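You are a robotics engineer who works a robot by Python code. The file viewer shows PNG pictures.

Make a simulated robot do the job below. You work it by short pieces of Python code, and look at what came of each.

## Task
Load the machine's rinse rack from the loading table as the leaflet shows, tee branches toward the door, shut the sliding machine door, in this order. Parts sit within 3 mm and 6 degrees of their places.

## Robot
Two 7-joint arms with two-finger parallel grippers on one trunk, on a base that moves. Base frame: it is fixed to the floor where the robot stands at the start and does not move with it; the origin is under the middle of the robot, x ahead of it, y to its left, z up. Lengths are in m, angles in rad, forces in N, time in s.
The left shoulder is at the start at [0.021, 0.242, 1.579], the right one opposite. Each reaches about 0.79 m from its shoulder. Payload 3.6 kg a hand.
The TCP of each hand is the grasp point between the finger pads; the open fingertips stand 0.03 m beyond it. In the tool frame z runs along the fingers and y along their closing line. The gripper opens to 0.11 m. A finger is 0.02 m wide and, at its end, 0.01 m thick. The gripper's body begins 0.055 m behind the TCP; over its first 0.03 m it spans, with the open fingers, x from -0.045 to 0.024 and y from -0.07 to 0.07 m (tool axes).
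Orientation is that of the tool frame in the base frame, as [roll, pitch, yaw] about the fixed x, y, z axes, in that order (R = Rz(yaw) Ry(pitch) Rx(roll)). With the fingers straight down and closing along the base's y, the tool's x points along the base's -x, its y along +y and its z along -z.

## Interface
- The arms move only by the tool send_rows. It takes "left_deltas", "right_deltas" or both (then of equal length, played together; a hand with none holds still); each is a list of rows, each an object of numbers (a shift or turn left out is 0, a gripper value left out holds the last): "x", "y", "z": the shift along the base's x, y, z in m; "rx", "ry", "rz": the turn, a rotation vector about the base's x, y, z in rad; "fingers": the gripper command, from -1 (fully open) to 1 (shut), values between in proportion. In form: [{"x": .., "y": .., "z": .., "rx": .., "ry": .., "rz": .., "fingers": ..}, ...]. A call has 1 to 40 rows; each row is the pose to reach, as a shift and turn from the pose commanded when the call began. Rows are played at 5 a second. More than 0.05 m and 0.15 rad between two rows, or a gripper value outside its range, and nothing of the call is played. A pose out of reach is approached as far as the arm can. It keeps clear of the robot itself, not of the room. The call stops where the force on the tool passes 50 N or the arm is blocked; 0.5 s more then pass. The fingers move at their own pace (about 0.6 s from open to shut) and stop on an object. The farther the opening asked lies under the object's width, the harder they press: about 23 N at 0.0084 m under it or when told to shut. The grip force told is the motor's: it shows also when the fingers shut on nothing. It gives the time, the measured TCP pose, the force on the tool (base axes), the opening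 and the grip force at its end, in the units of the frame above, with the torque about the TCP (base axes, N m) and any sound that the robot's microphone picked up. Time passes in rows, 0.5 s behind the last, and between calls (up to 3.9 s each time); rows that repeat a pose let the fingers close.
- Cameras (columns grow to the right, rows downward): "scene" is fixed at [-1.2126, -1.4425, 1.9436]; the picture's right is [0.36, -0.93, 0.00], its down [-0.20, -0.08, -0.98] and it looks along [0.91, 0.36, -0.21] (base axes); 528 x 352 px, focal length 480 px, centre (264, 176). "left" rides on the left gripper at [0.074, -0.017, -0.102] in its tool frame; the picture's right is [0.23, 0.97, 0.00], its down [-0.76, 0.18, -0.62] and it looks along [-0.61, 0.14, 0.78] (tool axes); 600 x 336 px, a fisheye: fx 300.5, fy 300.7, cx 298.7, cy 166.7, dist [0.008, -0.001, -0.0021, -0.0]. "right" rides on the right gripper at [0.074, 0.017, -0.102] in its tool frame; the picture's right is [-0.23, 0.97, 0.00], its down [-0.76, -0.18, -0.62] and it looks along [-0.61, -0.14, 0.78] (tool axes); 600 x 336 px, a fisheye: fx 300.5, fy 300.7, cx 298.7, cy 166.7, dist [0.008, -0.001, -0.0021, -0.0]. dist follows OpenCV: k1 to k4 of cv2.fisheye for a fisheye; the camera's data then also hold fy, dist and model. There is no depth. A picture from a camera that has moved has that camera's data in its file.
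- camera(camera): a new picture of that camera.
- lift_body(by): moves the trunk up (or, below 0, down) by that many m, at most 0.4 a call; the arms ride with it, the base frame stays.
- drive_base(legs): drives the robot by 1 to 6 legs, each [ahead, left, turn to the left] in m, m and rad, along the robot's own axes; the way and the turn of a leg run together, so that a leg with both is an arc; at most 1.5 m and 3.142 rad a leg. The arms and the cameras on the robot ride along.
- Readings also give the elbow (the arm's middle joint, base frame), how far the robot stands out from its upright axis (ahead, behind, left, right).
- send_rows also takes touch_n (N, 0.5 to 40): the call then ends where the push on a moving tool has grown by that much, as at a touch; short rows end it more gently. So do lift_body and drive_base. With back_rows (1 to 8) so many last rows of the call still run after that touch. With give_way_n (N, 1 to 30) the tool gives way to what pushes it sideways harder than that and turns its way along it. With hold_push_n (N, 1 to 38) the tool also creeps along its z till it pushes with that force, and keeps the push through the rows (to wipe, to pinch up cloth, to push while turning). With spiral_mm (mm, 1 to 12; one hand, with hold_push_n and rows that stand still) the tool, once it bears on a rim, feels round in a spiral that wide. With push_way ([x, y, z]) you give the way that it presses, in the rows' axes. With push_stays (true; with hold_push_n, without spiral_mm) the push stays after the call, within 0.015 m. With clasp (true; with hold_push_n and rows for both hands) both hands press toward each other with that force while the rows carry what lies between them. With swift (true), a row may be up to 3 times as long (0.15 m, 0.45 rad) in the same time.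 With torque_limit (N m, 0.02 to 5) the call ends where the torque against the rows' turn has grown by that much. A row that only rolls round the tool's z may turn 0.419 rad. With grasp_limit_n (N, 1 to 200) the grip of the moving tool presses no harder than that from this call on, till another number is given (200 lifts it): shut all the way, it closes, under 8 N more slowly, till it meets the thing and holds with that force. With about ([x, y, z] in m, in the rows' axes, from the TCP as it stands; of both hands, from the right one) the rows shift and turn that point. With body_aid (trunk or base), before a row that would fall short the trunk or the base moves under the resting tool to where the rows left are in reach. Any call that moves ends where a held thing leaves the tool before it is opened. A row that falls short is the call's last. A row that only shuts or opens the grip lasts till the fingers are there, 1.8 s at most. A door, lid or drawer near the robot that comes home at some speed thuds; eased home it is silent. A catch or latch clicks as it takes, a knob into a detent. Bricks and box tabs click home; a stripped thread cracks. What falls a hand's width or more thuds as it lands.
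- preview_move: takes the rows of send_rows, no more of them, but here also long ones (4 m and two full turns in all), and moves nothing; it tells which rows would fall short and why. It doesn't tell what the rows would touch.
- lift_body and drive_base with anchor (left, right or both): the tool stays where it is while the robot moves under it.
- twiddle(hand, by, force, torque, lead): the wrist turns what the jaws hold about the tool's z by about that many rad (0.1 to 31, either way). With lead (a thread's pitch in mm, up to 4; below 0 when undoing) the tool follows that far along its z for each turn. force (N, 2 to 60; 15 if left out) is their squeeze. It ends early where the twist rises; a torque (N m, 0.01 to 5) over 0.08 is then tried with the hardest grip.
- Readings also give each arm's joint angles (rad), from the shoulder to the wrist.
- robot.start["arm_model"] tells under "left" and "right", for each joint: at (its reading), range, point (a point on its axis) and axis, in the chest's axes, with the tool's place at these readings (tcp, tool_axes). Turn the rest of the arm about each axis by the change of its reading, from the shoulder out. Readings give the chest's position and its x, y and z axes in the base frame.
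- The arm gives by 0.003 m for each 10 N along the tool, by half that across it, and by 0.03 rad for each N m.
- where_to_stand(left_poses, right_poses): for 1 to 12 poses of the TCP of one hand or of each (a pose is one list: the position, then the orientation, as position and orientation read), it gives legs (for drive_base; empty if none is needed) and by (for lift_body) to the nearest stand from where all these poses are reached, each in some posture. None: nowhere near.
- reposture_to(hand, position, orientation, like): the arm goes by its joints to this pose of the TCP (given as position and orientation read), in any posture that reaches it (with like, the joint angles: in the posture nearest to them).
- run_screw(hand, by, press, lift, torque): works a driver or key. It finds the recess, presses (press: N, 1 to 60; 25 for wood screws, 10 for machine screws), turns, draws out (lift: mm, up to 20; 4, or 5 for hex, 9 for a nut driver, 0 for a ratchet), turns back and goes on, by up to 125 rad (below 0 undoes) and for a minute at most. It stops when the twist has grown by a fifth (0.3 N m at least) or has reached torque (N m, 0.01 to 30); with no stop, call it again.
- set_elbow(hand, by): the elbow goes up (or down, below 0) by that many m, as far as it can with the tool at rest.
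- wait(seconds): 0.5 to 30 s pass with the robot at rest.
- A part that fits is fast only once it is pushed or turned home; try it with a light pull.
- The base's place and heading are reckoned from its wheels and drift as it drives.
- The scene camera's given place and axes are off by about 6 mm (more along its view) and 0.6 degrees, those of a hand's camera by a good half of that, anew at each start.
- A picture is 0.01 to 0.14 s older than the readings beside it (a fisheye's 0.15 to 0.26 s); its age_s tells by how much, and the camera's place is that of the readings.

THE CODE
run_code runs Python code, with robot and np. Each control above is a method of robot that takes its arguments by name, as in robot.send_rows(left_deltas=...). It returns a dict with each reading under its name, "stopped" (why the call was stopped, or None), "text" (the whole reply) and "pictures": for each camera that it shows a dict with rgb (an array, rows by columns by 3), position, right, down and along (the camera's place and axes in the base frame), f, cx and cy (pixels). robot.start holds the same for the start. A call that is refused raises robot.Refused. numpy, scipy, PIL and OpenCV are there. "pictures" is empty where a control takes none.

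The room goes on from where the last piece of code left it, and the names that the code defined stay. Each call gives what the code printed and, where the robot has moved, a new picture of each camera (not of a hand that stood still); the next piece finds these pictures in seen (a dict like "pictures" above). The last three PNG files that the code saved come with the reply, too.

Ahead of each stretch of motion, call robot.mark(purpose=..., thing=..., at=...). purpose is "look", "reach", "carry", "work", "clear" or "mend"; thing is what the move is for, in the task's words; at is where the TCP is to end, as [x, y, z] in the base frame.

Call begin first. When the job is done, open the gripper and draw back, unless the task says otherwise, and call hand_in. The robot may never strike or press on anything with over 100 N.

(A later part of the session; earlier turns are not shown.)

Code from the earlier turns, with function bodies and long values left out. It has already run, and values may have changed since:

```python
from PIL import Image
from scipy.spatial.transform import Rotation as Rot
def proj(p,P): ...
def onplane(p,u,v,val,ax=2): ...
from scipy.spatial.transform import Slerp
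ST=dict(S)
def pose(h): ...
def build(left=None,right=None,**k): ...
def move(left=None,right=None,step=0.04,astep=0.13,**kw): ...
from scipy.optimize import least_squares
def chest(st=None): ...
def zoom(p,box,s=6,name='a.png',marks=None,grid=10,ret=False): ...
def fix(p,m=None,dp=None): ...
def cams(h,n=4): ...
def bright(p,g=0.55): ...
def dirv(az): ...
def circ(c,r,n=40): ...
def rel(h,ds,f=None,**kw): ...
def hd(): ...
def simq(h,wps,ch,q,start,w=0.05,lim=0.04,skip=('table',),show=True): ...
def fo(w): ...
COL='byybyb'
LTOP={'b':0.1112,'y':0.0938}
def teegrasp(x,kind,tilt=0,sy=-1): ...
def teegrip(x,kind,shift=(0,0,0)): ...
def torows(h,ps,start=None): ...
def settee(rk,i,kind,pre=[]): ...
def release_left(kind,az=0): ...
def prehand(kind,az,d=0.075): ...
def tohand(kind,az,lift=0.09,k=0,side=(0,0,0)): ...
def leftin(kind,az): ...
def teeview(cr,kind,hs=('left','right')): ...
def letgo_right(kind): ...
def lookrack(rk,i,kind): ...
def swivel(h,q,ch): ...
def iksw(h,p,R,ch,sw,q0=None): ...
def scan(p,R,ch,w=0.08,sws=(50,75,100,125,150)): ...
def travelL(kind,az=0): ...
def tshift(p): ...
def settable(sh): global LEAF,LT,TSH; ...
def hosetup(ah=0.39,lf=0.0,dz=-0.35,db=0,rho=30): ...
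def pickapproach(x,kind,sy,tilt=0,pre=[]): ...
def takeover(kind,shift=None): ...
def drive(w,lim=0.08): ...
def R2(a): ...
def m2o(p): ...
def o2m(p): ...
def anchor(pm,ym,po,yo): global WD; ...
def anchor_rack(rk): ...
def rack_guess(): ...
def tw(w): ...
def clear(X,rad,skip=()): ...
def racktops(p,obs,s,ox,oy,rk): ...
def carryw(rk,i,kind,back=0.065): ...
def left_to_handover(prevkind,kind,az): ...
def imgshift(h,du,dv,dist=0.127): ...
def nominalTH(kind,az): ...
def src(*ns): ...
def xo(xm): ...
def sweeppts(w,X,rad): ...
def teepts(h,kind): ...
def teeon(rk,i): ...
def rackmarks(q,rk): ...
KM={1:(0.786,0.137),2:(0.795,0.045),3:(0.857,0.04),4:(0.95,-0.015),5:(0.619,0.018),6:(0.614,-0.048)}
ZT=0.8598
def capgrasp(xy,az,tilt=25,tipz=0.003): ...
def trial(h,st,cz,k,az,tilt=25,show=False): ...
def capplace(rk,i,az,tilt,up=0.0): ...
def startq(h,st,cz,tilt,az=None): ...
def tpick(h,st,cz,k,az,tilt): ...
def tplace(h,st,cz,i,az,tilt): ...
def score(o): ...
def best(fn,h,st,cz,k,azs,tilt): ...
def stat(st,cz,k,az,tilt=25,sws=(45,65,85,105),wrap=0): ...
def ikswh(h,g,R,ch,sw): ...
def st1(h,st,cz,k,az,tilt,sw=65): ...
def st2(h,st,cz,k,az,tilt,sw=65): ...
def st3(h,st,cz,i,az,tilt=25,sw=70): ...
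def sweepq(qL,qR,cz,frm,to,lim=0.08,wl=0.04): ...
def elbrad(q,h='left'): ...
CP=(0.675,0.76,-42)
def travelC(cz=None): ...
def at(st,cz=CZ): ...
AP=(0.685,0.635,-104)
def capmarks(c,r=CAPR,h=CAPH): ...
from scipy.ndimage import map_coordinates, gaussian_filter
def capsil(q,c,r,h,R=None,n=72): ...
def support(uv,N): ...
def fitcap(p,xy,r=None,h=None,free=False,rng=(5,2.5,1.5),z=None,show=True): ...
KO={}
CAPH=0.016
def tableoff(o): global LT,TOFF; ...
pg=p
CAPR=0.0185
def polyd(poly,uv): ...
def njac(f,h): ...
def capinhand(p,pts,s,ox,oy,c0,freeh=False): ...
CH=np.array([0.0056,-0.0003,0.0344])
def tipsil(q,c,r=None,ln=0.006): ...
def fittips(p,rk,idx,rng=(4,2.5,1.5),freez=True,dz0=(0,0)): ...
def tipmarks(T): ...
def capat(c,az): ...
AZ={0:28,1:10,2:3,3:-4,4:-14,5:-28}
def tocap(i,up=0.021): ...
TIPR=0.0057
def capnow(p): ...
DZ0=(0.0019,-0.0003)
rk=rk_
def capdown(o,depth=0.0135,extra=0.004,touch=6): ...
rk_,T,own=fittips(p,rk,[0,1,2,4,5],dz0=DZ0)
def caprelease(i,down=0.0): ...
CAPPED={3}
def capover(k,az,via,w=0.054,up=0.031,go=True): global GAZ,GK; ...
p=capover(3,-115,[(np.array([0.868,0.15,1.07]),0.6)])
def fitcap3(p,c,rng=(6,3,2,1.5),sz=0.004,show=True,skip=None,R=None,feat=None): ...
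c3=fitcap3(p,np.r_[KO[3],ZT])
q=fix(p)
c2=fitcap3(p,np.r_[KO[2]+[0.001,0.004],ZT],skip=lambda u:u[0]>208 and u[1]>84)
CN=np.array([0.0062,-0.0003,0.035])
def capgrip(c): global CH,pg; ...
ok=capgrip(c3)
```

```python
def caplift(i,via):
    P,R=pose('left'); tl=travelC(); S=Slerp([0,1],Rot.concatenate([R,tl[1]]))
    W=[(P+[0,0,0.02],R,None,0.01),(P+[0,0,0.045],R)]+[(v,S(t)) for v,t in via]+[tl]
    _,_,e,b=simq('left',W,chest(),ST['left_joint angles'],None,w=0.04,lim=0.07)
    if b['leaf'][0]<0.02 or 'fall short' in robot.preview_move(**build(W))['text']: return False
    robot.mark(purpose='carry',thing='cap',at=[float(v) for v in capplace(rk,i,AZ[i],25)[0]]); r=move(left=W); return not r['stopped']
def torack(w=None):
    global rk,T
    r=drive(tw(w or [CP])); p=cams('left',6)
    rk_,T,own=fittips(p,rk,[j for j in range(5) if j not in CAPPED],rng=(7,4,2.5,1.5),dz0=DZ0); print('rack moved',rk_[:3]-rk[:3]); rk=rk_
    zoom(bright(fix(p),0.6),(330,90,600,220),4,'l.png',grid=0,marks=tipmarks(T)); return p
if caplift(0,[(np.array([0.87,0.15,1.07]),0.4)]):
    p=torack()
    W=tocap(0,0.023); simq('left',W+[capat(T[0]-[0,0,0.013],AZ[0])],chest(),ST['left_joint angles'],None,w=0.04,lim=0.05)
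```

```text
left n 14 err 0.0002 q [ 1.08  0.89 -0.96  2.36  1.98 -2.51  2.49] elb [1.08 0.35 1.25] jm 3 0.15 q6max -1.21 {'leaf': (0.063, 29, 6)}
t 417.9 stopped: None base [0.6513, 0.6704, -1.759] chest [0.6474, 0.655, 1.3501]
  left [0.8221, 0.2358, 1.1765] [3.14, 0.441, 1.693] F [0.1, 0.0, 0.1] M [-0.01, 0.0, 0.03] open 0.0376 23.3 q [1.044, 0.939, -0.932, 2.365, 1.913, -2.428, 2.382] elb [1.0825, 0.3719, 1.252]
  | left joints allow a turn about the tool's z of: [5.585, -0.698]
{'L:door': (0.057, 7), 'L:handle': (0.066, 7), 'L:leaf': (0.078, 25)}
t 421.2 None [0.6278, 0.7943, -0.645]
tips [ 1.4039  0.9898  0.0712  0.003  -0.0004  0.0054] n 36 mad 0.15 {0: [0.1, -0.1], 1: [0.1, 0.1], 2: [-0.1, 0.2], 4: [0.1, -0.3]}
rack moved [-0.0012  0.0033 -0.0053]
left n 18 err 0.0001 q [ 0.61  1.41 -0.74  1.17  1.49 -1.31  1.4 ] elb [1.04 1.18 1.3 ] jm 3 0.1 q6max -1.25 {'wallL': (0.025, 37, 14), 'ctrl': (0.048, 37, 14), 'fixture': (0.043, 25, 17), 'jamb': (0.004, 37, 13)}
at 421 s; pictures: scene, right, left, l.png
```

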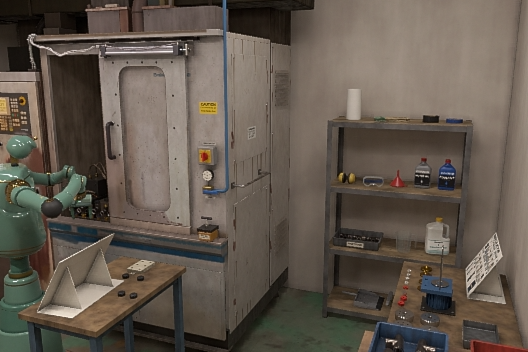

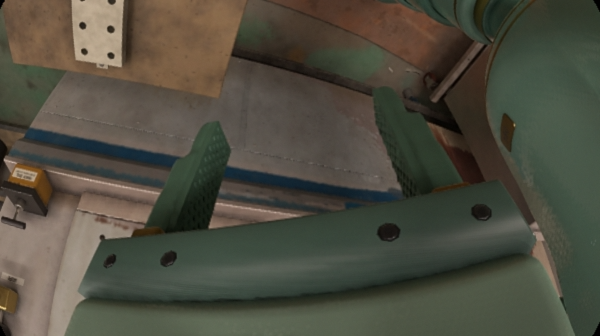

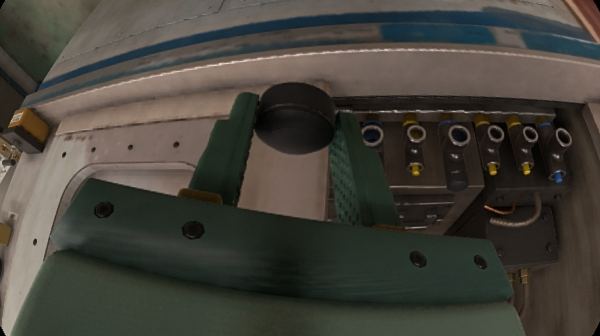

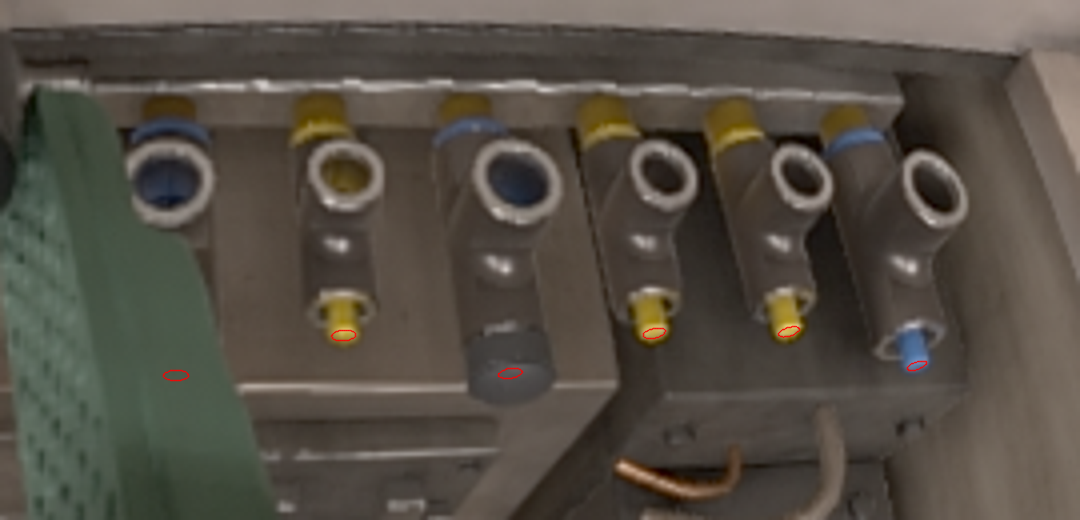

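```python
anchor_rack(rk)
for a_ in (25,32,40,48):
    AZ[0]=a_; W=tocap(0,0.023); print(a_,end=' '); simq('left',W+[capat(T[0]-[0,0,0.013],AZ[0])],chest(),ST['left_joint angles'],None,w=0.04,lim=0.05)
```

```text
drift [ 0.0028 -0.0018  0.0632] robot on map [0.6741 0.755 ] -40.6
25 left n 18 err 0.0002 q [ 0.6   1.43 -0.75  1.18  1.5  -1.27  1.33] elb [1.04 1.19 1.3 ] jm 3 0.1 q6max -1.19 {'wallL': (0.027, 37, 14), 'fixture': (0.042, 25, 17), 'jamb': (0.007, 37, 13)}
32 left n 18 err 0.0001 q [ 0.63  1.39 -0.74  1.16  1.47 -1.36  1.48] elb [1.04 1.18 1.29] jm 3 0.1 q6max -1.28 {'wallL': (0.032, 37, 14), 'fixture': (0.039, 25, 17), 'jamb': (0.009, 37, 13)}
40 left n 18 err 0.0001 q [ 0.68  1.34 -0.74  1.12  1.45 -1.47  1.64] elb [1.05 1.17 1.28] jm 3 0.12 q6max -1.47 {'wallL': (0.038, 37, 14), 'fixture': (0.037, 25, 17), 'jamb': (0.011, 37, 14)}
48 left n 18 err 0.0001 q [ 0.74  1.3  -0.75  1.07  1.43 -1.57  1.79] elb [1.06 1.16 1.28] jm 3 0.13 q6max -1.57 {'wallL': (0.044, 37, 14), 'fixture': (0.034, 25, 17), 'jamb': (0.014, 37, 14)}
at 421 s; pictures: none, as the robot has not moved
```

```python
AZ[0]=36
def overlance(i,idx,step=0.03,up=0.023):
    global rk,T,OFF
    W=tocap(i,up); W[-1]=(*W[-1][:3],step); r=move(left=W)
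    p=cams('left',6); rk_,T,own=fittips(p,rk,idx,rng=(6,4,2.5,1.5),dz0=DZ0); rk=rk_; OFF=T[i]-capnow(p); print('offset',OFF.round(4))
    zoom(bright(fix(p),0.55),(0,0,600,200),2,'l.png',grid=0,marks=tipmarks(T)+capmarks(capnow(p),r=CAPR,h=CAPH))
    zoom(bright(fix(p),0.55),(240,20,360,165),5,'a.png',grid=0,marks=tipmarks(T)+capmarks(capnow(p),r=CAPR,h=CAPH)); return p
p=overlance(0,[0,1],step=0.024)
```

```text
t 425.8 stopped: None base [0.6279, 0.7942, -0.645] chest [0.6423, 0.7839, 1.3497]
  left [1.3873, 1.1562, 1.0999] [-3.139, 0.434, -2.448] F [-0.5, -0.1, -0.2] M [0.0, 0.01, 0.02] open 0.0376 23.4 q [0.714, 1.344, -0.658, 1.073, 1.47, -1.518, 1.499] elb [1.0417, 1.1592, 1.2933]
  | left joints allow a turn about the tool's z of: [4.363, -1.396]
tips [ 1.4056  0.9918  0.0712  0.0024 -0.0003  0.0058] n 9 mad 0.09 {0: [0.0, 0.0]}
offset [-0.0009  0.0002 -0.0245]
at 426 s; pictures: scene, left, l.png, a.png
```

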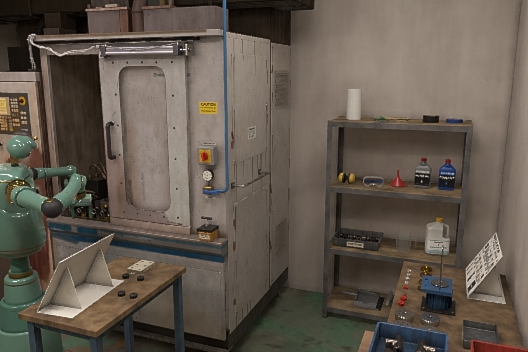

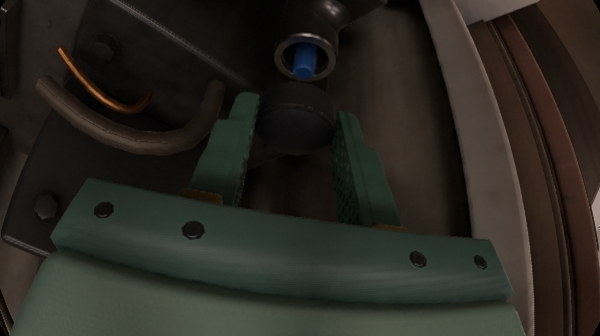

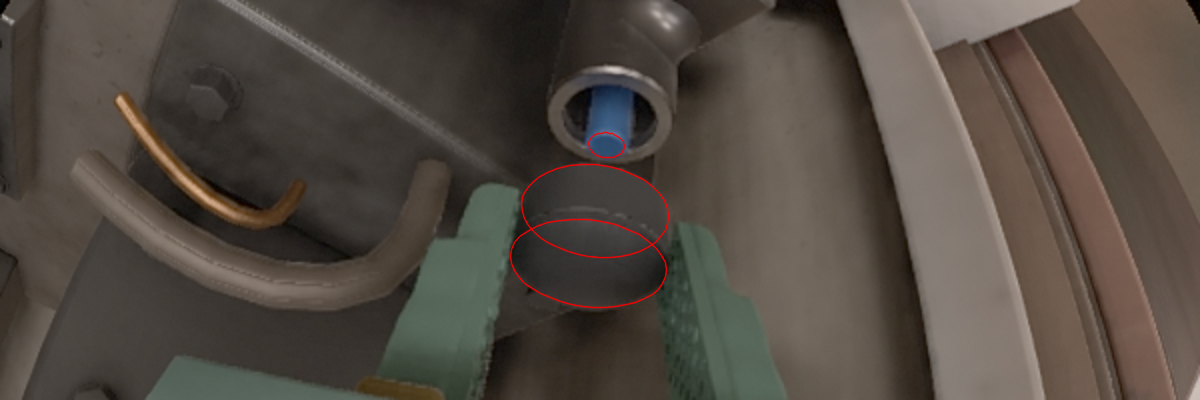

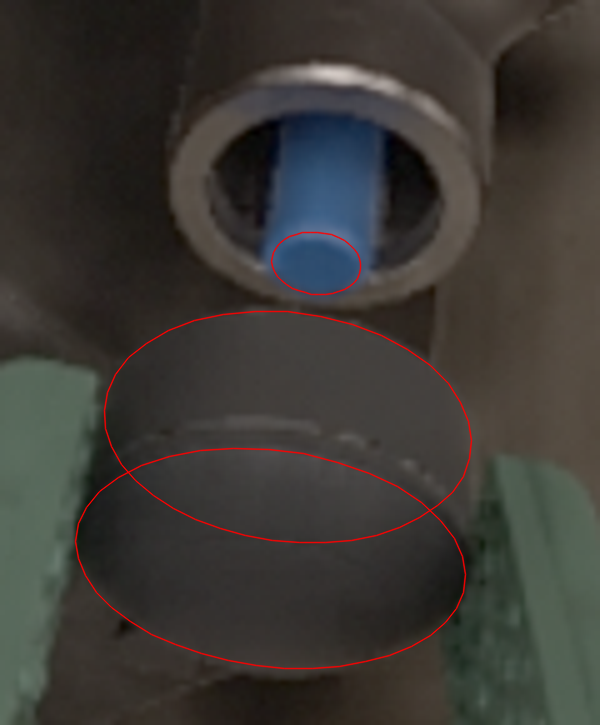

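```python
o=OFF+0.0007*dirv(40)
r=capdown(o,depth=0.012,extra=0.0045,touch=5)
p=cams('left',6); q=fix(p)
zoom(bright(q,0.55),(200,0,400,180),5,'l.png',grid=0,marks=capmarks(capnow(p),r=CAPR,h=CAPH))
```

```text
t 429.0 stopped: stopped in row 13 (left hand): the force on the tool changed by as much as was asked; the commanded pose now lies on the row's line, as far along as the tool got base [0.6279, 0.7942, -0.647] chest [0.6426, 0.7836, 1.3496]
  left [1.385, 1.1555, 1.0643] [-3.137, 0.434, -2.448] F [0.5, -1.9, -0.7] M [-0.06, 0.01, 0.0] open 0.0376 23.0 q [0.66, 1.307, -0.672, 1.031, 1.431, -1.417, 1.473] elb [1.0404, 1.1567, 1.2806]
  | left joints allow a turn about the tool's z of: [4.363, -1.396]
  | stopped in row 13 (left hand): the force on the tool changed by as much as was asked; the commanded pose now lies on the row's line, as far along as the tool got
past the tip by 0.0111
at 429 s; pictures: scene, left, l.png
```

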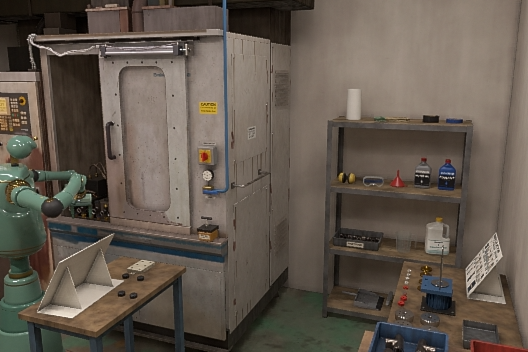

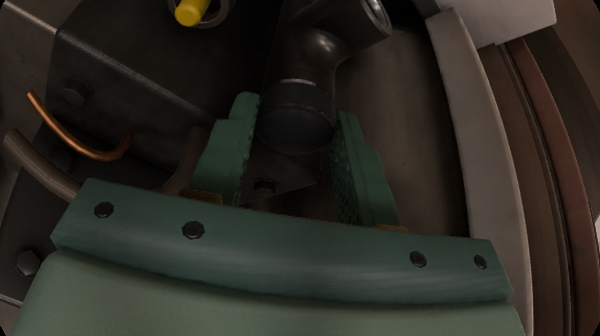

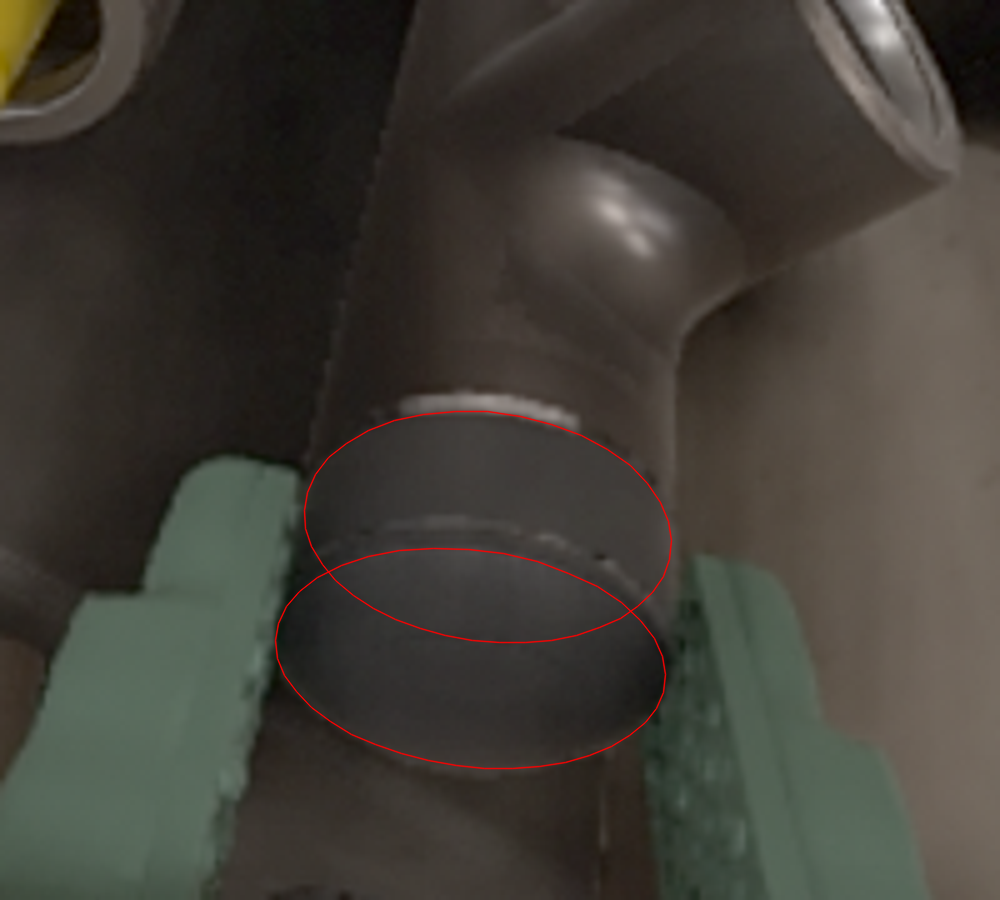

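```python
def capdone(i):
    W=caprelease(i); _,_,e,b=simq('left',W,chest(),ST['left_joint angles'],None,w=0.057,lim=0.04)
    robot.mark(purpose='clear',thing='cap',at=[float(v) for v in W[-1][0]])
    r=move(left=W); CAPPED.add(i)
    p=cams('left',6); zoom(bright(fix(p),0.6),(330,90,600,220),4,'a.png',grid=0); return not r['stopped']
if capdone(0):
    robot.mark(purpose='reach',thing='cap',at=[float(v) for v in capgrasp(KO[2],-120)[0]])
    r=drive(tw([AP]))
    p=cams('left',6); q=fix(p); old=KO[2].copy()
    x=fitcap(p,KO[2],rng=(9,6,3,1.5)); print(x[:2]-KO[2]); KO[2]=x[:2]
    zoom(bright(q,0.7),(150,0,450,120),4,'l.png',marks=capmarks(np.r_[x[:2],ZT],r=CAPR,h=CAPH))
```

```text
left n 19 err 0.0002 q [ 1.03  0.87 -0.91  2.37  2.03 -2.6   2.54] elb [1.1  1.04 1.24] jm 3 0.12 q6max -1.38 {'wallL': (0.033, 37, 0), 'fixture': (0.033, 25, 0), 'jamb': (0.009, 37, 2)}
t 433.4 stopped: None base [0.6279, 0.7942, -0.647] chest [0.6422, 0.7836, 1.3495]
  left [1.0926, 0.7551, 1.1744] [3.134, 0.439, 2.805] F [-0.3, 0.3, -0.1] M [0.02, 0.01, 0.03] open 0.0566 0.1 q [1.054, 0.937, -0.939, 2.368, 1.934, -2.449, 2.409] elb [1.0896, 1.0447, 1.2513]
  | left joints allow a turn about the tool's z of: [5.585, -0.698]
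{'L:door': (0.056, 7), 'L:handle': (0.065, 7)}
t 437.1 None [0.6484, 0.6751, -1.761]
cap [0.8004 0.0764 0.0185 0.016 ] map [0.801  0.0276] n 40.0 mad 0.08
[0.0073 0.0032]
at 437 s; pictures: scene, right, left, a.png, l.png
```

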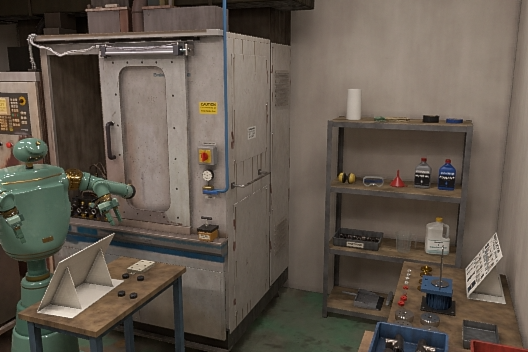

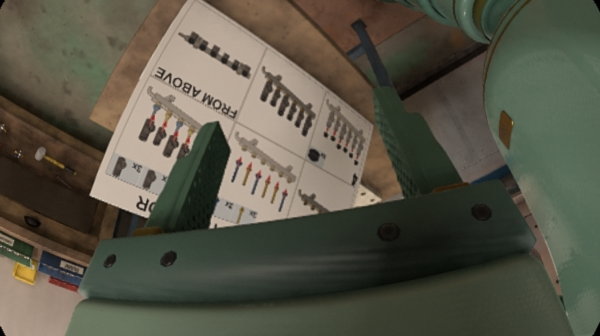

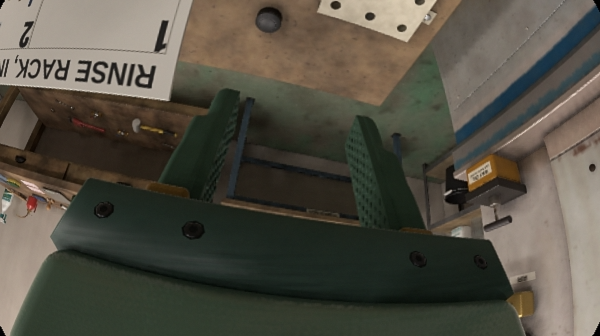

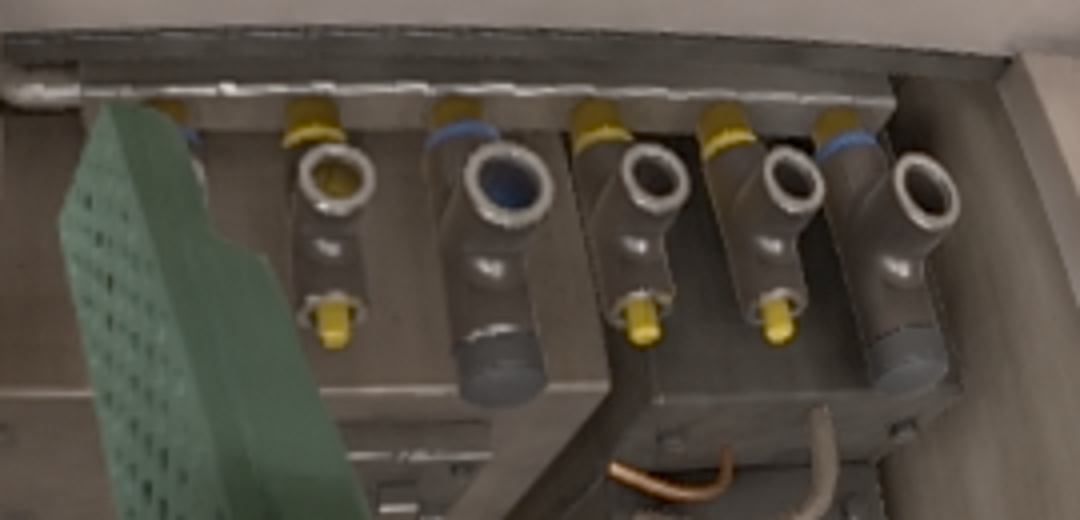

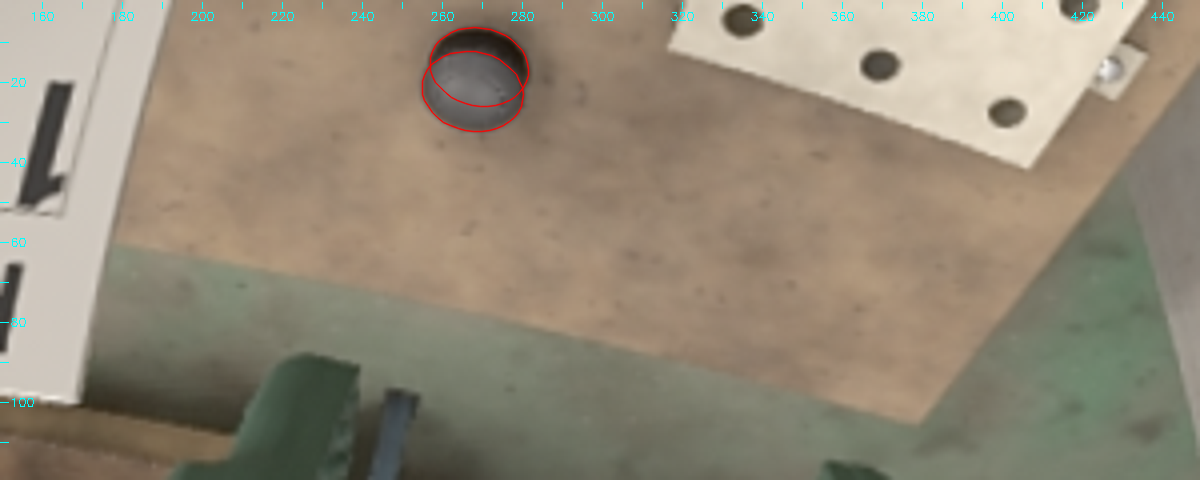

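```python
dk=KO[2]-old
for k in (5,6): KO[k]=KO[k]+dk
tableoff(o2m(KO[2])-KM[2]); print(TOFF)
p=capover(2,-122,[(np.array([0.865,0.15,1.07]),0.6)])
if p is not None:
    c3=fitcap3(p,np.r_[KO[2],ZT]); pover=p
    if np.abs(c3-np.r_[KO[2],ZT]).max()<0.005: ok=capgrip(c3); print(ok)
```

```text
[ 0.006  -0.0174]
left n 13 err 0.0002 q [ 0.57  0.49 -0.64  1.26  1.01 -1.25  0.35] elb [0.99 0.4  1.11] jm 3 0.2 q6max -1.25 {'leaf': (0.042, 29, 4)}
t 440.0 stopped: None base [0.6485, 0.6751, -1.761] chest [0.644, 0.6601, 1.3484]
  left [0.8064, 0.0857, 0.9275] [-3.14, 0.44, 1.012] F [0.4, 0.1, 0.3] M [0.01, 0.02, 0.0] open 0.0539 0.1 q [0.604, 0.553, -0.66, 1.337, 1.096, -1.304, 0.396] elb [0.9938, 0.4032, 1.1247]
  | left joints allow a turn about the tool's z of: [3.491, -3.316]
cap [0.8011 0.0776 0.0185 0.016 ] map [0.8017 0.0288] n 40.0 mad 0.1
moved by [0.0007 0.0012]
cap [0.8013 0.0779 0.8601] tool [ 0.0203 -0.0001  0.0649] n 48.0 mad 0.15
descend [ 0.0001 -0.0001 -0.0331]
t 441.9 stopped: None base [0.6485, 0.6751, -1.761] chest [0.644, 0.6601, 1.3484]
  left [0.8074, 0.0854, 0.894] [-3.14, 0.44, 1.012] F [1.5, 0.5, 0.0] M [0.03, -0.01, -0.05] open 0.0539 0.0 q [0.59, 0.515, -0.672, 1.229, 1.051, -1.196, 0.314] elb [0.9822, 0.4024, 1.1174]
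  | left joints allow a turn about the tool's z of: [3.491, -3.491]
cap [0.8012 0.0775 0.8607] tool [ 0.0051 -0.001   0.0343] n 45.0 mad 0.2
t 442.9 stopped: None base [0.6485, 0.6751, -1.761] chest [0.6441, 0.6602, 1.3484]
  left [0.8072, 0.0852, 0.8935] [-3.138, 0.44, 1.012] F [0.2, 0.9, 0.6] M [0.05, 0.03, -0.01] open 0.0371 22.8 q [0.592, 0.513, -0.674, 1.225, 1.051, -1.194, 0.311] elb [0.9798, 0.4083, 1.1177]
  | left joints allow a turn about the tool's z of: [3.491, -3.491]
cap [0.8014 0.0777 0.8608] tool [ 0.0054 -0.0009  0.0336] n 17.0 mad 0.21
CH [ 0.005  -0.0008  0.0343]
True
at 443 s; pictures: scene, left, l.png
```

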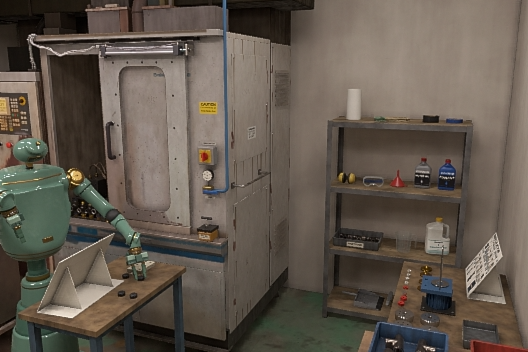

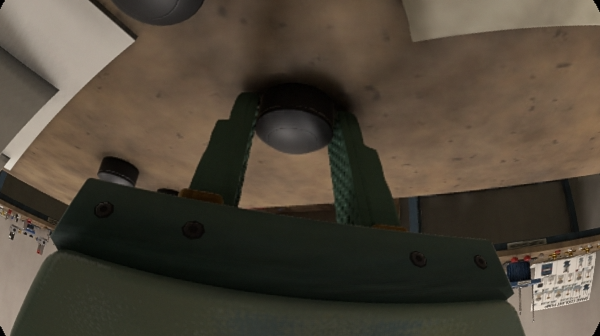

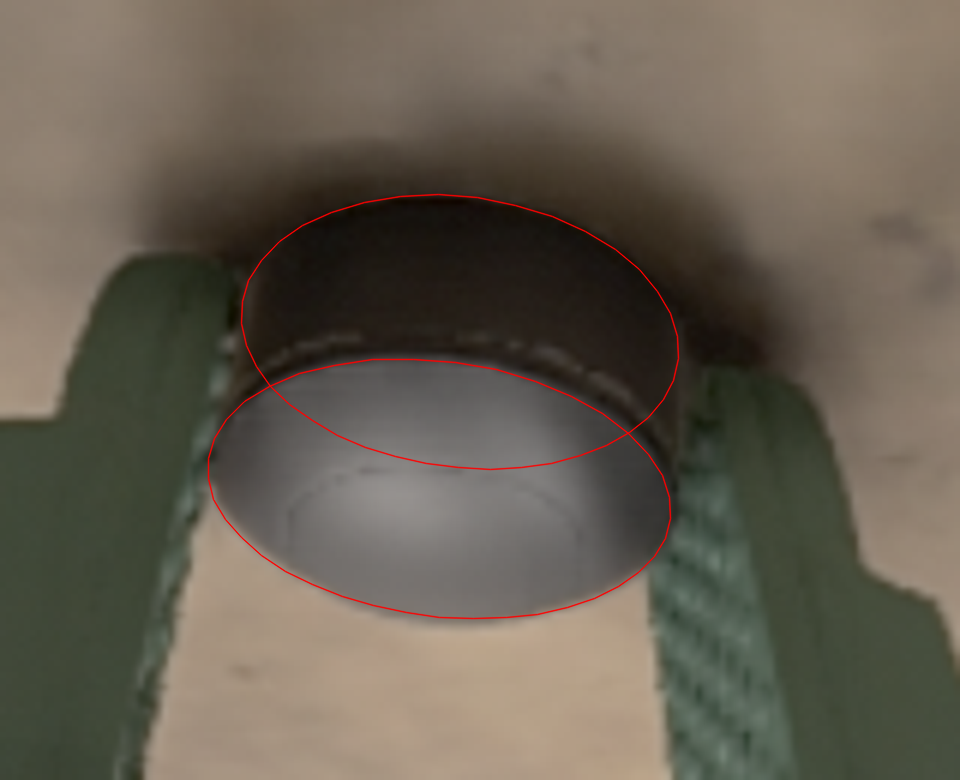

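```python
CH[1]=-0.0005
if caplift(5,[(np.array([0.87,0.15,1.07]),0.4)]):
    p=torack(); anchor_rack(rk)
    W=tocap(5,0.023); print([o2m(w[0]).round(3) for w in W]); simq('left',W+[capat(T[5]-[0,0,0.013],AZ[5])],chest(),ST['left_joint angles'],None,w=0.04,lim=0.05)
```

```text
left n 14 err 0.0003 q [ 1.07  0.89 -0.94  2.37  1.99 -2.53  2.49] elb [1.08 0.36 1.24] jm 3 0.15 q6max -1.25 {'leaf': (0.044, 29, 6)}
t 446.0 stopped: None base [0.6485, 0.6752, -1.761] chest [0.6446, 0.6595, 1.3506]
  left [0.819, 0.2382, 1.1738] [3.139, 0.434, 1.696] F [-0.5, -0.5, -0.1] M [0.03, -0.01, 0.0] open 0.0371 23.0 q [1.007, 0.922, -0.894, 2.351, 1.925, -2.466, 2.393] elb [1.0729, 0.3727, 1.2434]
  | left joints allow a turn about the tool's z of: [5.585, -0.698]
{'L:door': (0.059, 7), 'L:handle': (0.074, 7), 'L:leaf': (0.067, 25)}
t 449.2 None [0.6248, 0.7949, -0.678]
tips [ 1.4044  0.9905  0.0722  0.002  -0.0003  0.0055] n 27 mad 0.1 {1: [0.0, 0.0], 2: [-0.0, -0.0], 4: [-0.0, 0.0]}
rack moved [-0.0012 -0.0012  0.001 ]
drift [ 0.0043 -0.0024  0.0642] robot on map [0.6704 0.7558] -42.5
[array([1.31, 0.8 , 1.13]), array([1.454, 0.736, 1.099])]
left n 15 err 0.0001 q [ 0.84  0.77 -0.42  1.13  1.21 -1.6   0.7 ] elb [1.09 1.01 1.2 ] jm 3 0.17 q6max -1.6 {'door': (0.019, 29, 10), 'fixture': (0.039, 21, 14)}
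at 449 s; pictures: scene, right, left, l.png
```

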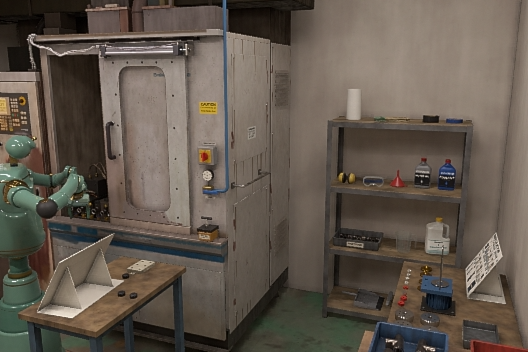

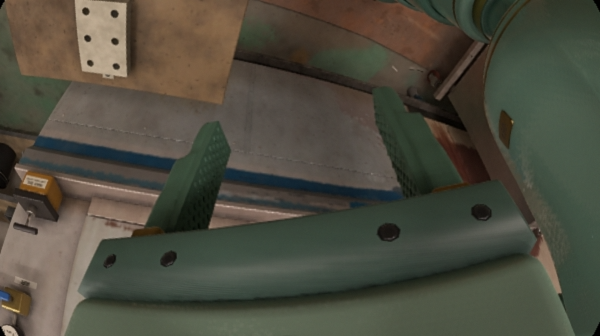

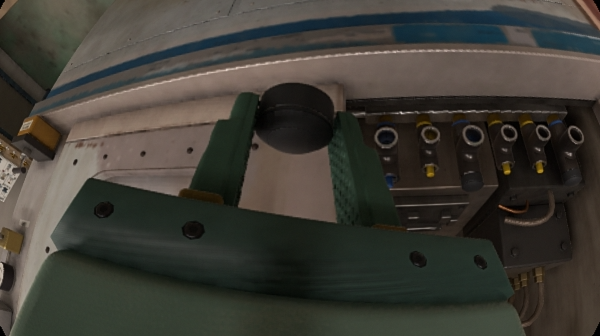

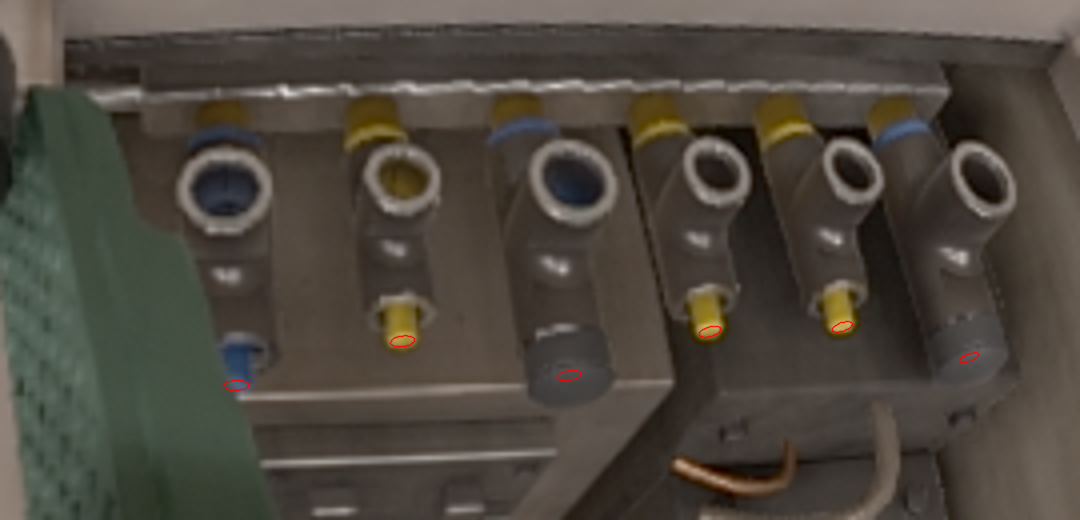

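```python
p=overlance(5,[5,4,2],step=0.028)
```

```text
t 453.0 stopped: None base [0.6249, 0.7948, -0.68] chest [0.6391, 0.7867, 1.351]
  left [1.4095, 0.826, 1.0999] [3.14, 0.439, 2.712] F [0.5, 0.3, -0.9] M [-0.02, -0.01, -0.01] open 0.0371 23.4 q [0.913, 0.789, -0.433, 1.094, 1.274, -1.649, 0.682] elb [1.0902, 1.0049, 1.22]
  | left joints allow a turn about the tool's z of: [3.665, -3.491]
tips [ 1.407   0.9922  0.0764 -0.     -0.0002  0.0058] n 18 mad 0.1 {5: [0.0, 0.0], 4: [-0.0, -0.0]}
offset [ 0.0015  0.001  -0.026 ]
at 453 s; pictures: scene, left, l.png, a.png
```

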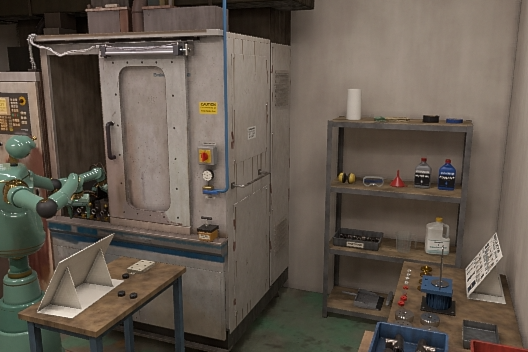

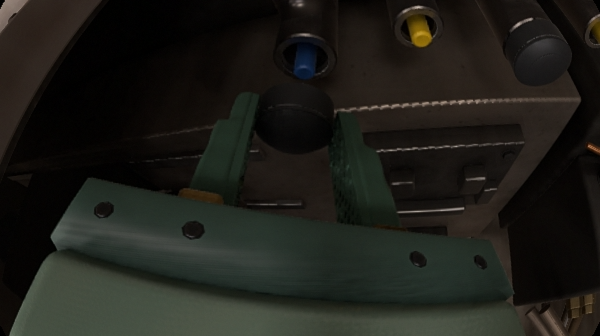

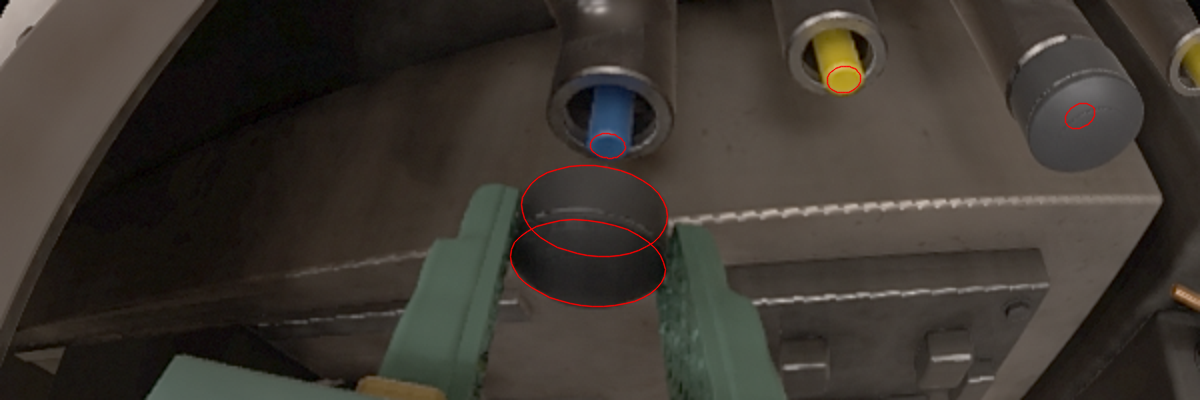

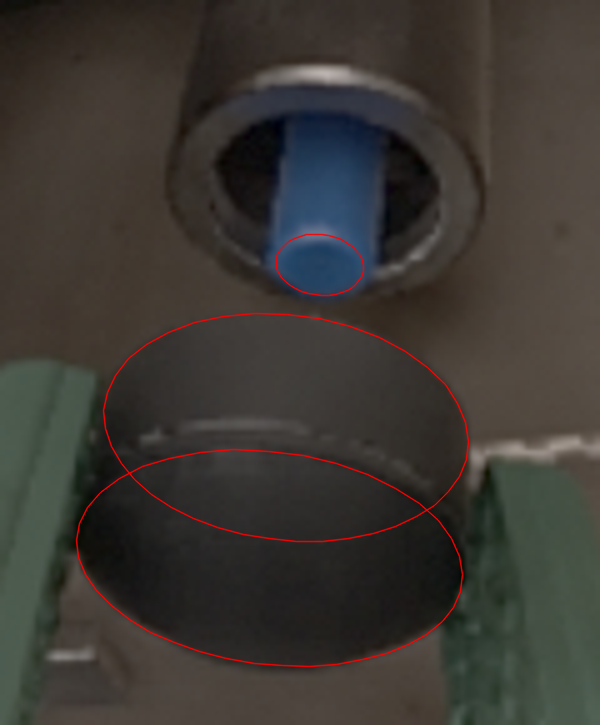

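```python
o=OFF-0.0009*dirv(-24)+[0,0,0.0008]
r=capdown(o,depth=0.012,extra=0.0045,touch=5)
p=cams('left',6); q=fix(p)
zoom(bright(q,0.55),(200,0,500,180),4,'l.png',grid=0,marks=capmarks(capnow(p),r=CAPR,h=CAPH))
```

```text
t 455.4 stopped: stopped in row 9 (left hand): the force on the tool changed by as much as was asked; the commanded pose now lies on the row's line, as far along as the tool got base [0.6248, 0.7948, -0.68] chest [0.6388, 0.7871, 1.3507]
  left [1.4088, 0.8283, 1.0751] [3.141, 0.448, 2.714] F [-0.8, -0.4, -0.4] M [0.01, -0.02, -0.03] open 0.0371 22.8 q [0.867, 0.78, -0.435, 1.07, 1.234, -1.562, 0.642] elb [1.0842, 1.0064, 1.2092]
  | left joints allow a turn about the tool's z of: [3.665, -2.443]
  | stopped in row 9 (left hand): the force on the tool changed by as much as was asked; the commanded pose now lies on the row's line, as far along as the tool got
past the tip by -0.0004
at 455 s; pictures: scene, left, l.png
```

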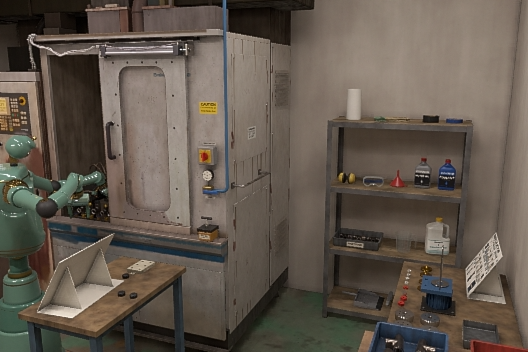

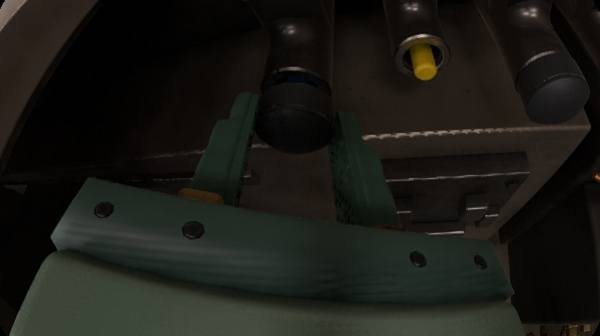

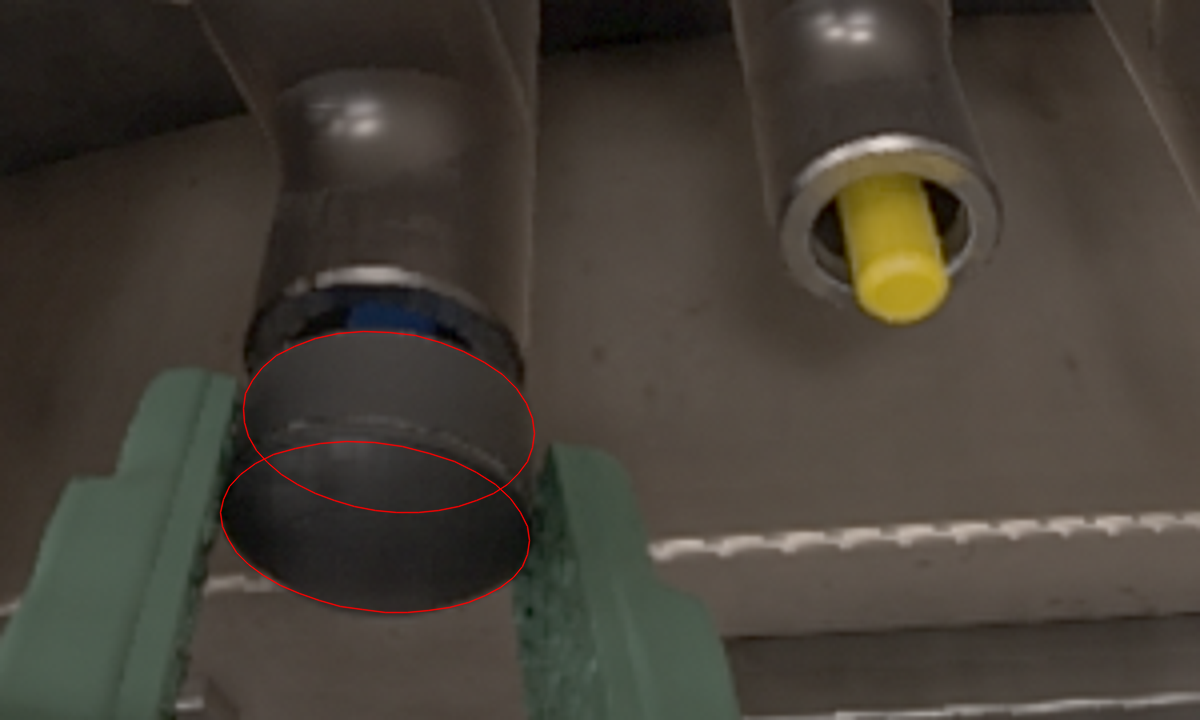

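```python
c=capnow(p)
for gap in (0.0,0.001):
    dz=c[2]-gap-(0.9297+LTOP[COL[5]])+0.0004
    rk_,T_,own=fittips(p,np.r_[rk[:2],0.0745,rk[3:]],[4],rng=(6,4,2.5,1.5),freez=False,dz0=(dz,-0.0004)); print(gap,(T_[5]-c).round(4), 'yaw',rk_[2])
def lanceedges(t): 
    v=q['position']-t; n=np.cross(v,[0,0,1]); n/=np.linalg.norm(n); return [np.array([t+s*TIPR*n,t+s*TIPR*n-[0,0,0.025]]) for s in (1,-1)]
zoom(bright(q,0.5),(250,50,350,160),9,'l.png',grid=0,marks=capmarks(c,r=CAPR,h=CAPH)+lanceedges(T_[5])+[circ(T_[5],TIPR),circ(T_[5]-[0,0,0.012],0.0185)])
```

```text
tips [ 1.4072  0.9919  0.0745  0.0015 -0.0004  0.0057] n 9 mad 0.1 {4: [0.0, 0.0]}
0.0 [ 0.0018 -0.0014  0.    ] yaw 0.07450000002650423
tips [ 1.4082  0.9922  0.0745  0.0005 -0.0004  0.0058] n 9 mad 0.11 {4: [0.0, 0.0]}
0.001 [ 0.0028 -0.0012 -0.001 ] yaw 0.07450000004928192
at 455 s; pictures: l.png
```

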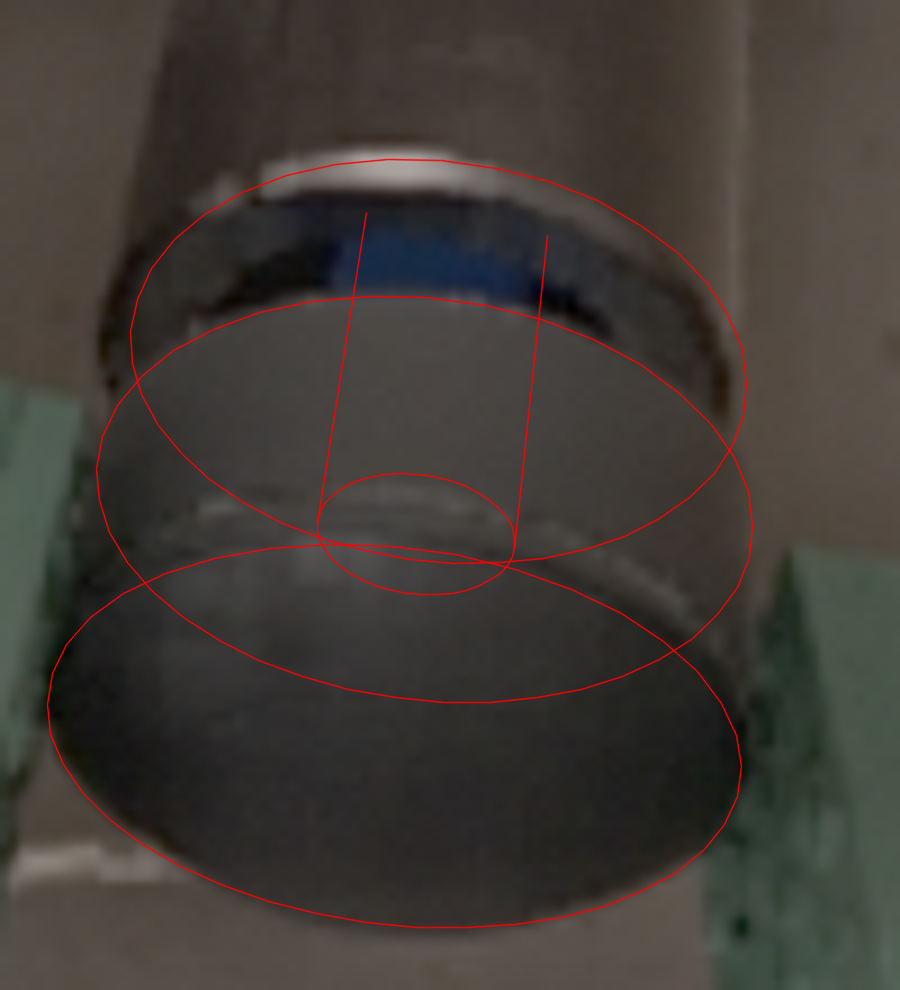

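```python
P0=pose('left')[0]; o=(0.0021,-0.0018)
r=rel('left',[(0.6*o[0],0.6*o[1],0.0006),(o[0],o[1],0.0004)]+[(o[0],o[1],-z) for z in (0.0015,0.004,0.007,0.010,0.012,0.014,0.016,0.0175)],touch_n=5); print(pose('left')[0]-P0)
p=cams('left',6); q=fix(p)
zoom(bright(q,0.55),(200,0,500,180),4,'l.png',grid=0,marks=capmarks(capnow(p),r=CAPR,h=CAPH))
```

```text
t 457.1 stopped: stopped in row 6 (left hand): the force on the tool changed by as much as was asked; the commanded pose now lies on the row's line, as far along as the tool got base [0.6249, 0.7948, -0.68] chest [0.6391, 0.787, 1.3507]
  left [1.4109, 0.8271, 1.0742] [-3.139, 0.439, 2.718] F [-0.3, -0.5, 0.1] M [0.03, -0.01, -0.01] open 0.0371 22.5 q [0.885, 0.768, -0.435, 1.04, 1.234, -1.562, 0.628] elb [1.0869, 0.9986, 1.2111]
  | left joints allow a turn about the tool's z of: [3.665, -2.443]
  | stopped in row 6 (left hand): the force on the tool changed by as much as was asked; the commanded pose now lies on the row's line, as far along as the tool got
[ 0.0021 -0.0012 -0.0009]
at 457 s; pictures: scene, l.png
```

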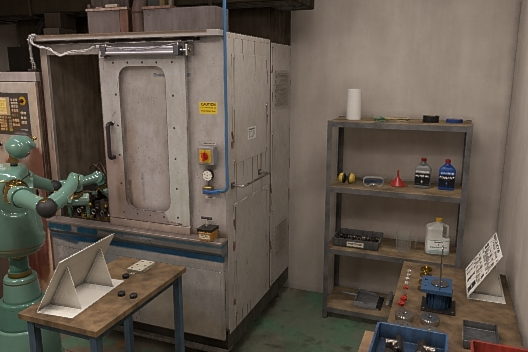

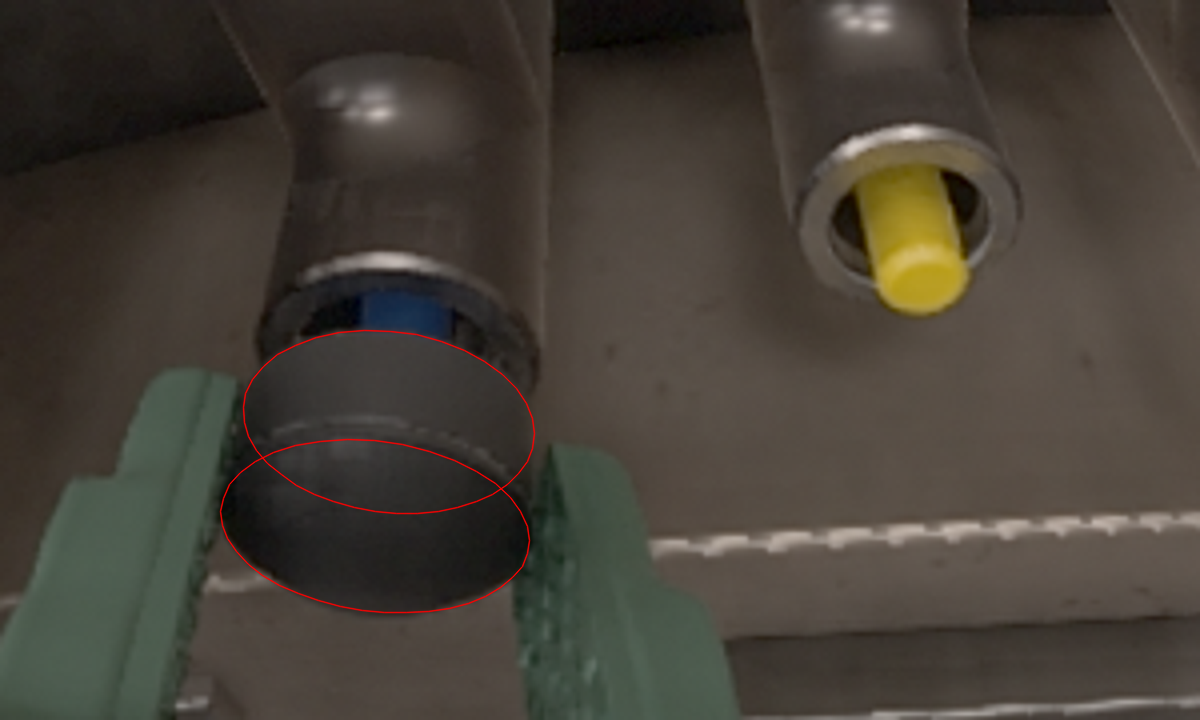

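```python
p=cams('left',16); q=fix(p); c=capnow(p)
for gap in (0.0,0.001):
    dz=c[2]-gap-(0.9297+LTOP[COL[5]])+0.0004
    rk_,T_,own=fittips(p,np.r_[rk[:2],0.0745,rk[3:]],[4],rng=(6,4,2.5,1.5),freez=False,dz0=(dz,-0.0004)); print(gap,(T_[5]-c).round(4))
a=zoom(bright(q,0.45),(250,50,350,160),7,grid=0,marks=capmarks(c,r=CAPR,h=CAPH)+lanceedges(c)+[circ(c-[0,0,0.012],0.0185)],ret=True)
b=zoom(bright(q,0.45),(250,50,350,160),7,grid=0,ret=True); Image.fromarray(np.hstack([a,b])).save('l.png')
im=p['f32'].astype(float); Fb=im[...,2]-im[...,0]
for v in (75,77,79,81): print(v,np.round(Fb[v,284:320]).astype(int).tolist())
for e in lanceedges(c): print(proj(q,e).round(1).tolist())
```

```text
tips [ 1.4073  0.9933  0.0745  0.0005 -0.0004  0.0058] n 9 mad 0.03 {4: [0.0, 0.0]}
0.0 [0.0001 0.0011 0.    ]
tips [ 1.4083  0.9936  0.0745 -0.0005 -0.0004  0.0058] n 9 mad 0.03 {4: [0.0, 0.0]}
0.001 [ 0.0011  0.0014 -0.001 ]
75 [0, 1, 1, 1, 2, 3, 7, 11, 15, 17, 18, 19, 19, 20, 19, 20, 20, 20, 20, 20, 19, 18, 17, 15, 12, 9, 5, 2, 1, 0, 0, 0, 0, 0, 0, -1]
77 [0, 0, 1, 1, 1, 3, 8, 13, 17, 19, 20, 20, 21, 21, 22, 22, 23, 23, 23, 23, 22, 22, 21, 20, 18, 16, 12, 8, 4, 1, 0, -1, -1, -1, 0, -1]
79 [0, 0, 1, 1, 1, 4, 10, 15, 19, 21, 22, 22, 23, 23, 24, 24, 24, 25, 24, 24, 23, 23, 21, 20, 19, 17, 14, 10, 5, 2, 0, -1, -2, -1, -1, -1]
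81 [0, 0, 0, 0, 1, 3, 8, 12, 15, 17, 18, 19, 20, 20, 21, 21, 22, 22, 22, 23, 23, 23, 22, 21, 19, 17, 13, 8, 4, 1, -1, -2, -2, -1, -1, -1]
[[307.6, 108.6], [311.3, 73.6]]
[[285.3, 105.7], [290.9, 70.9]]
at 457 s; pictures: l.png
```

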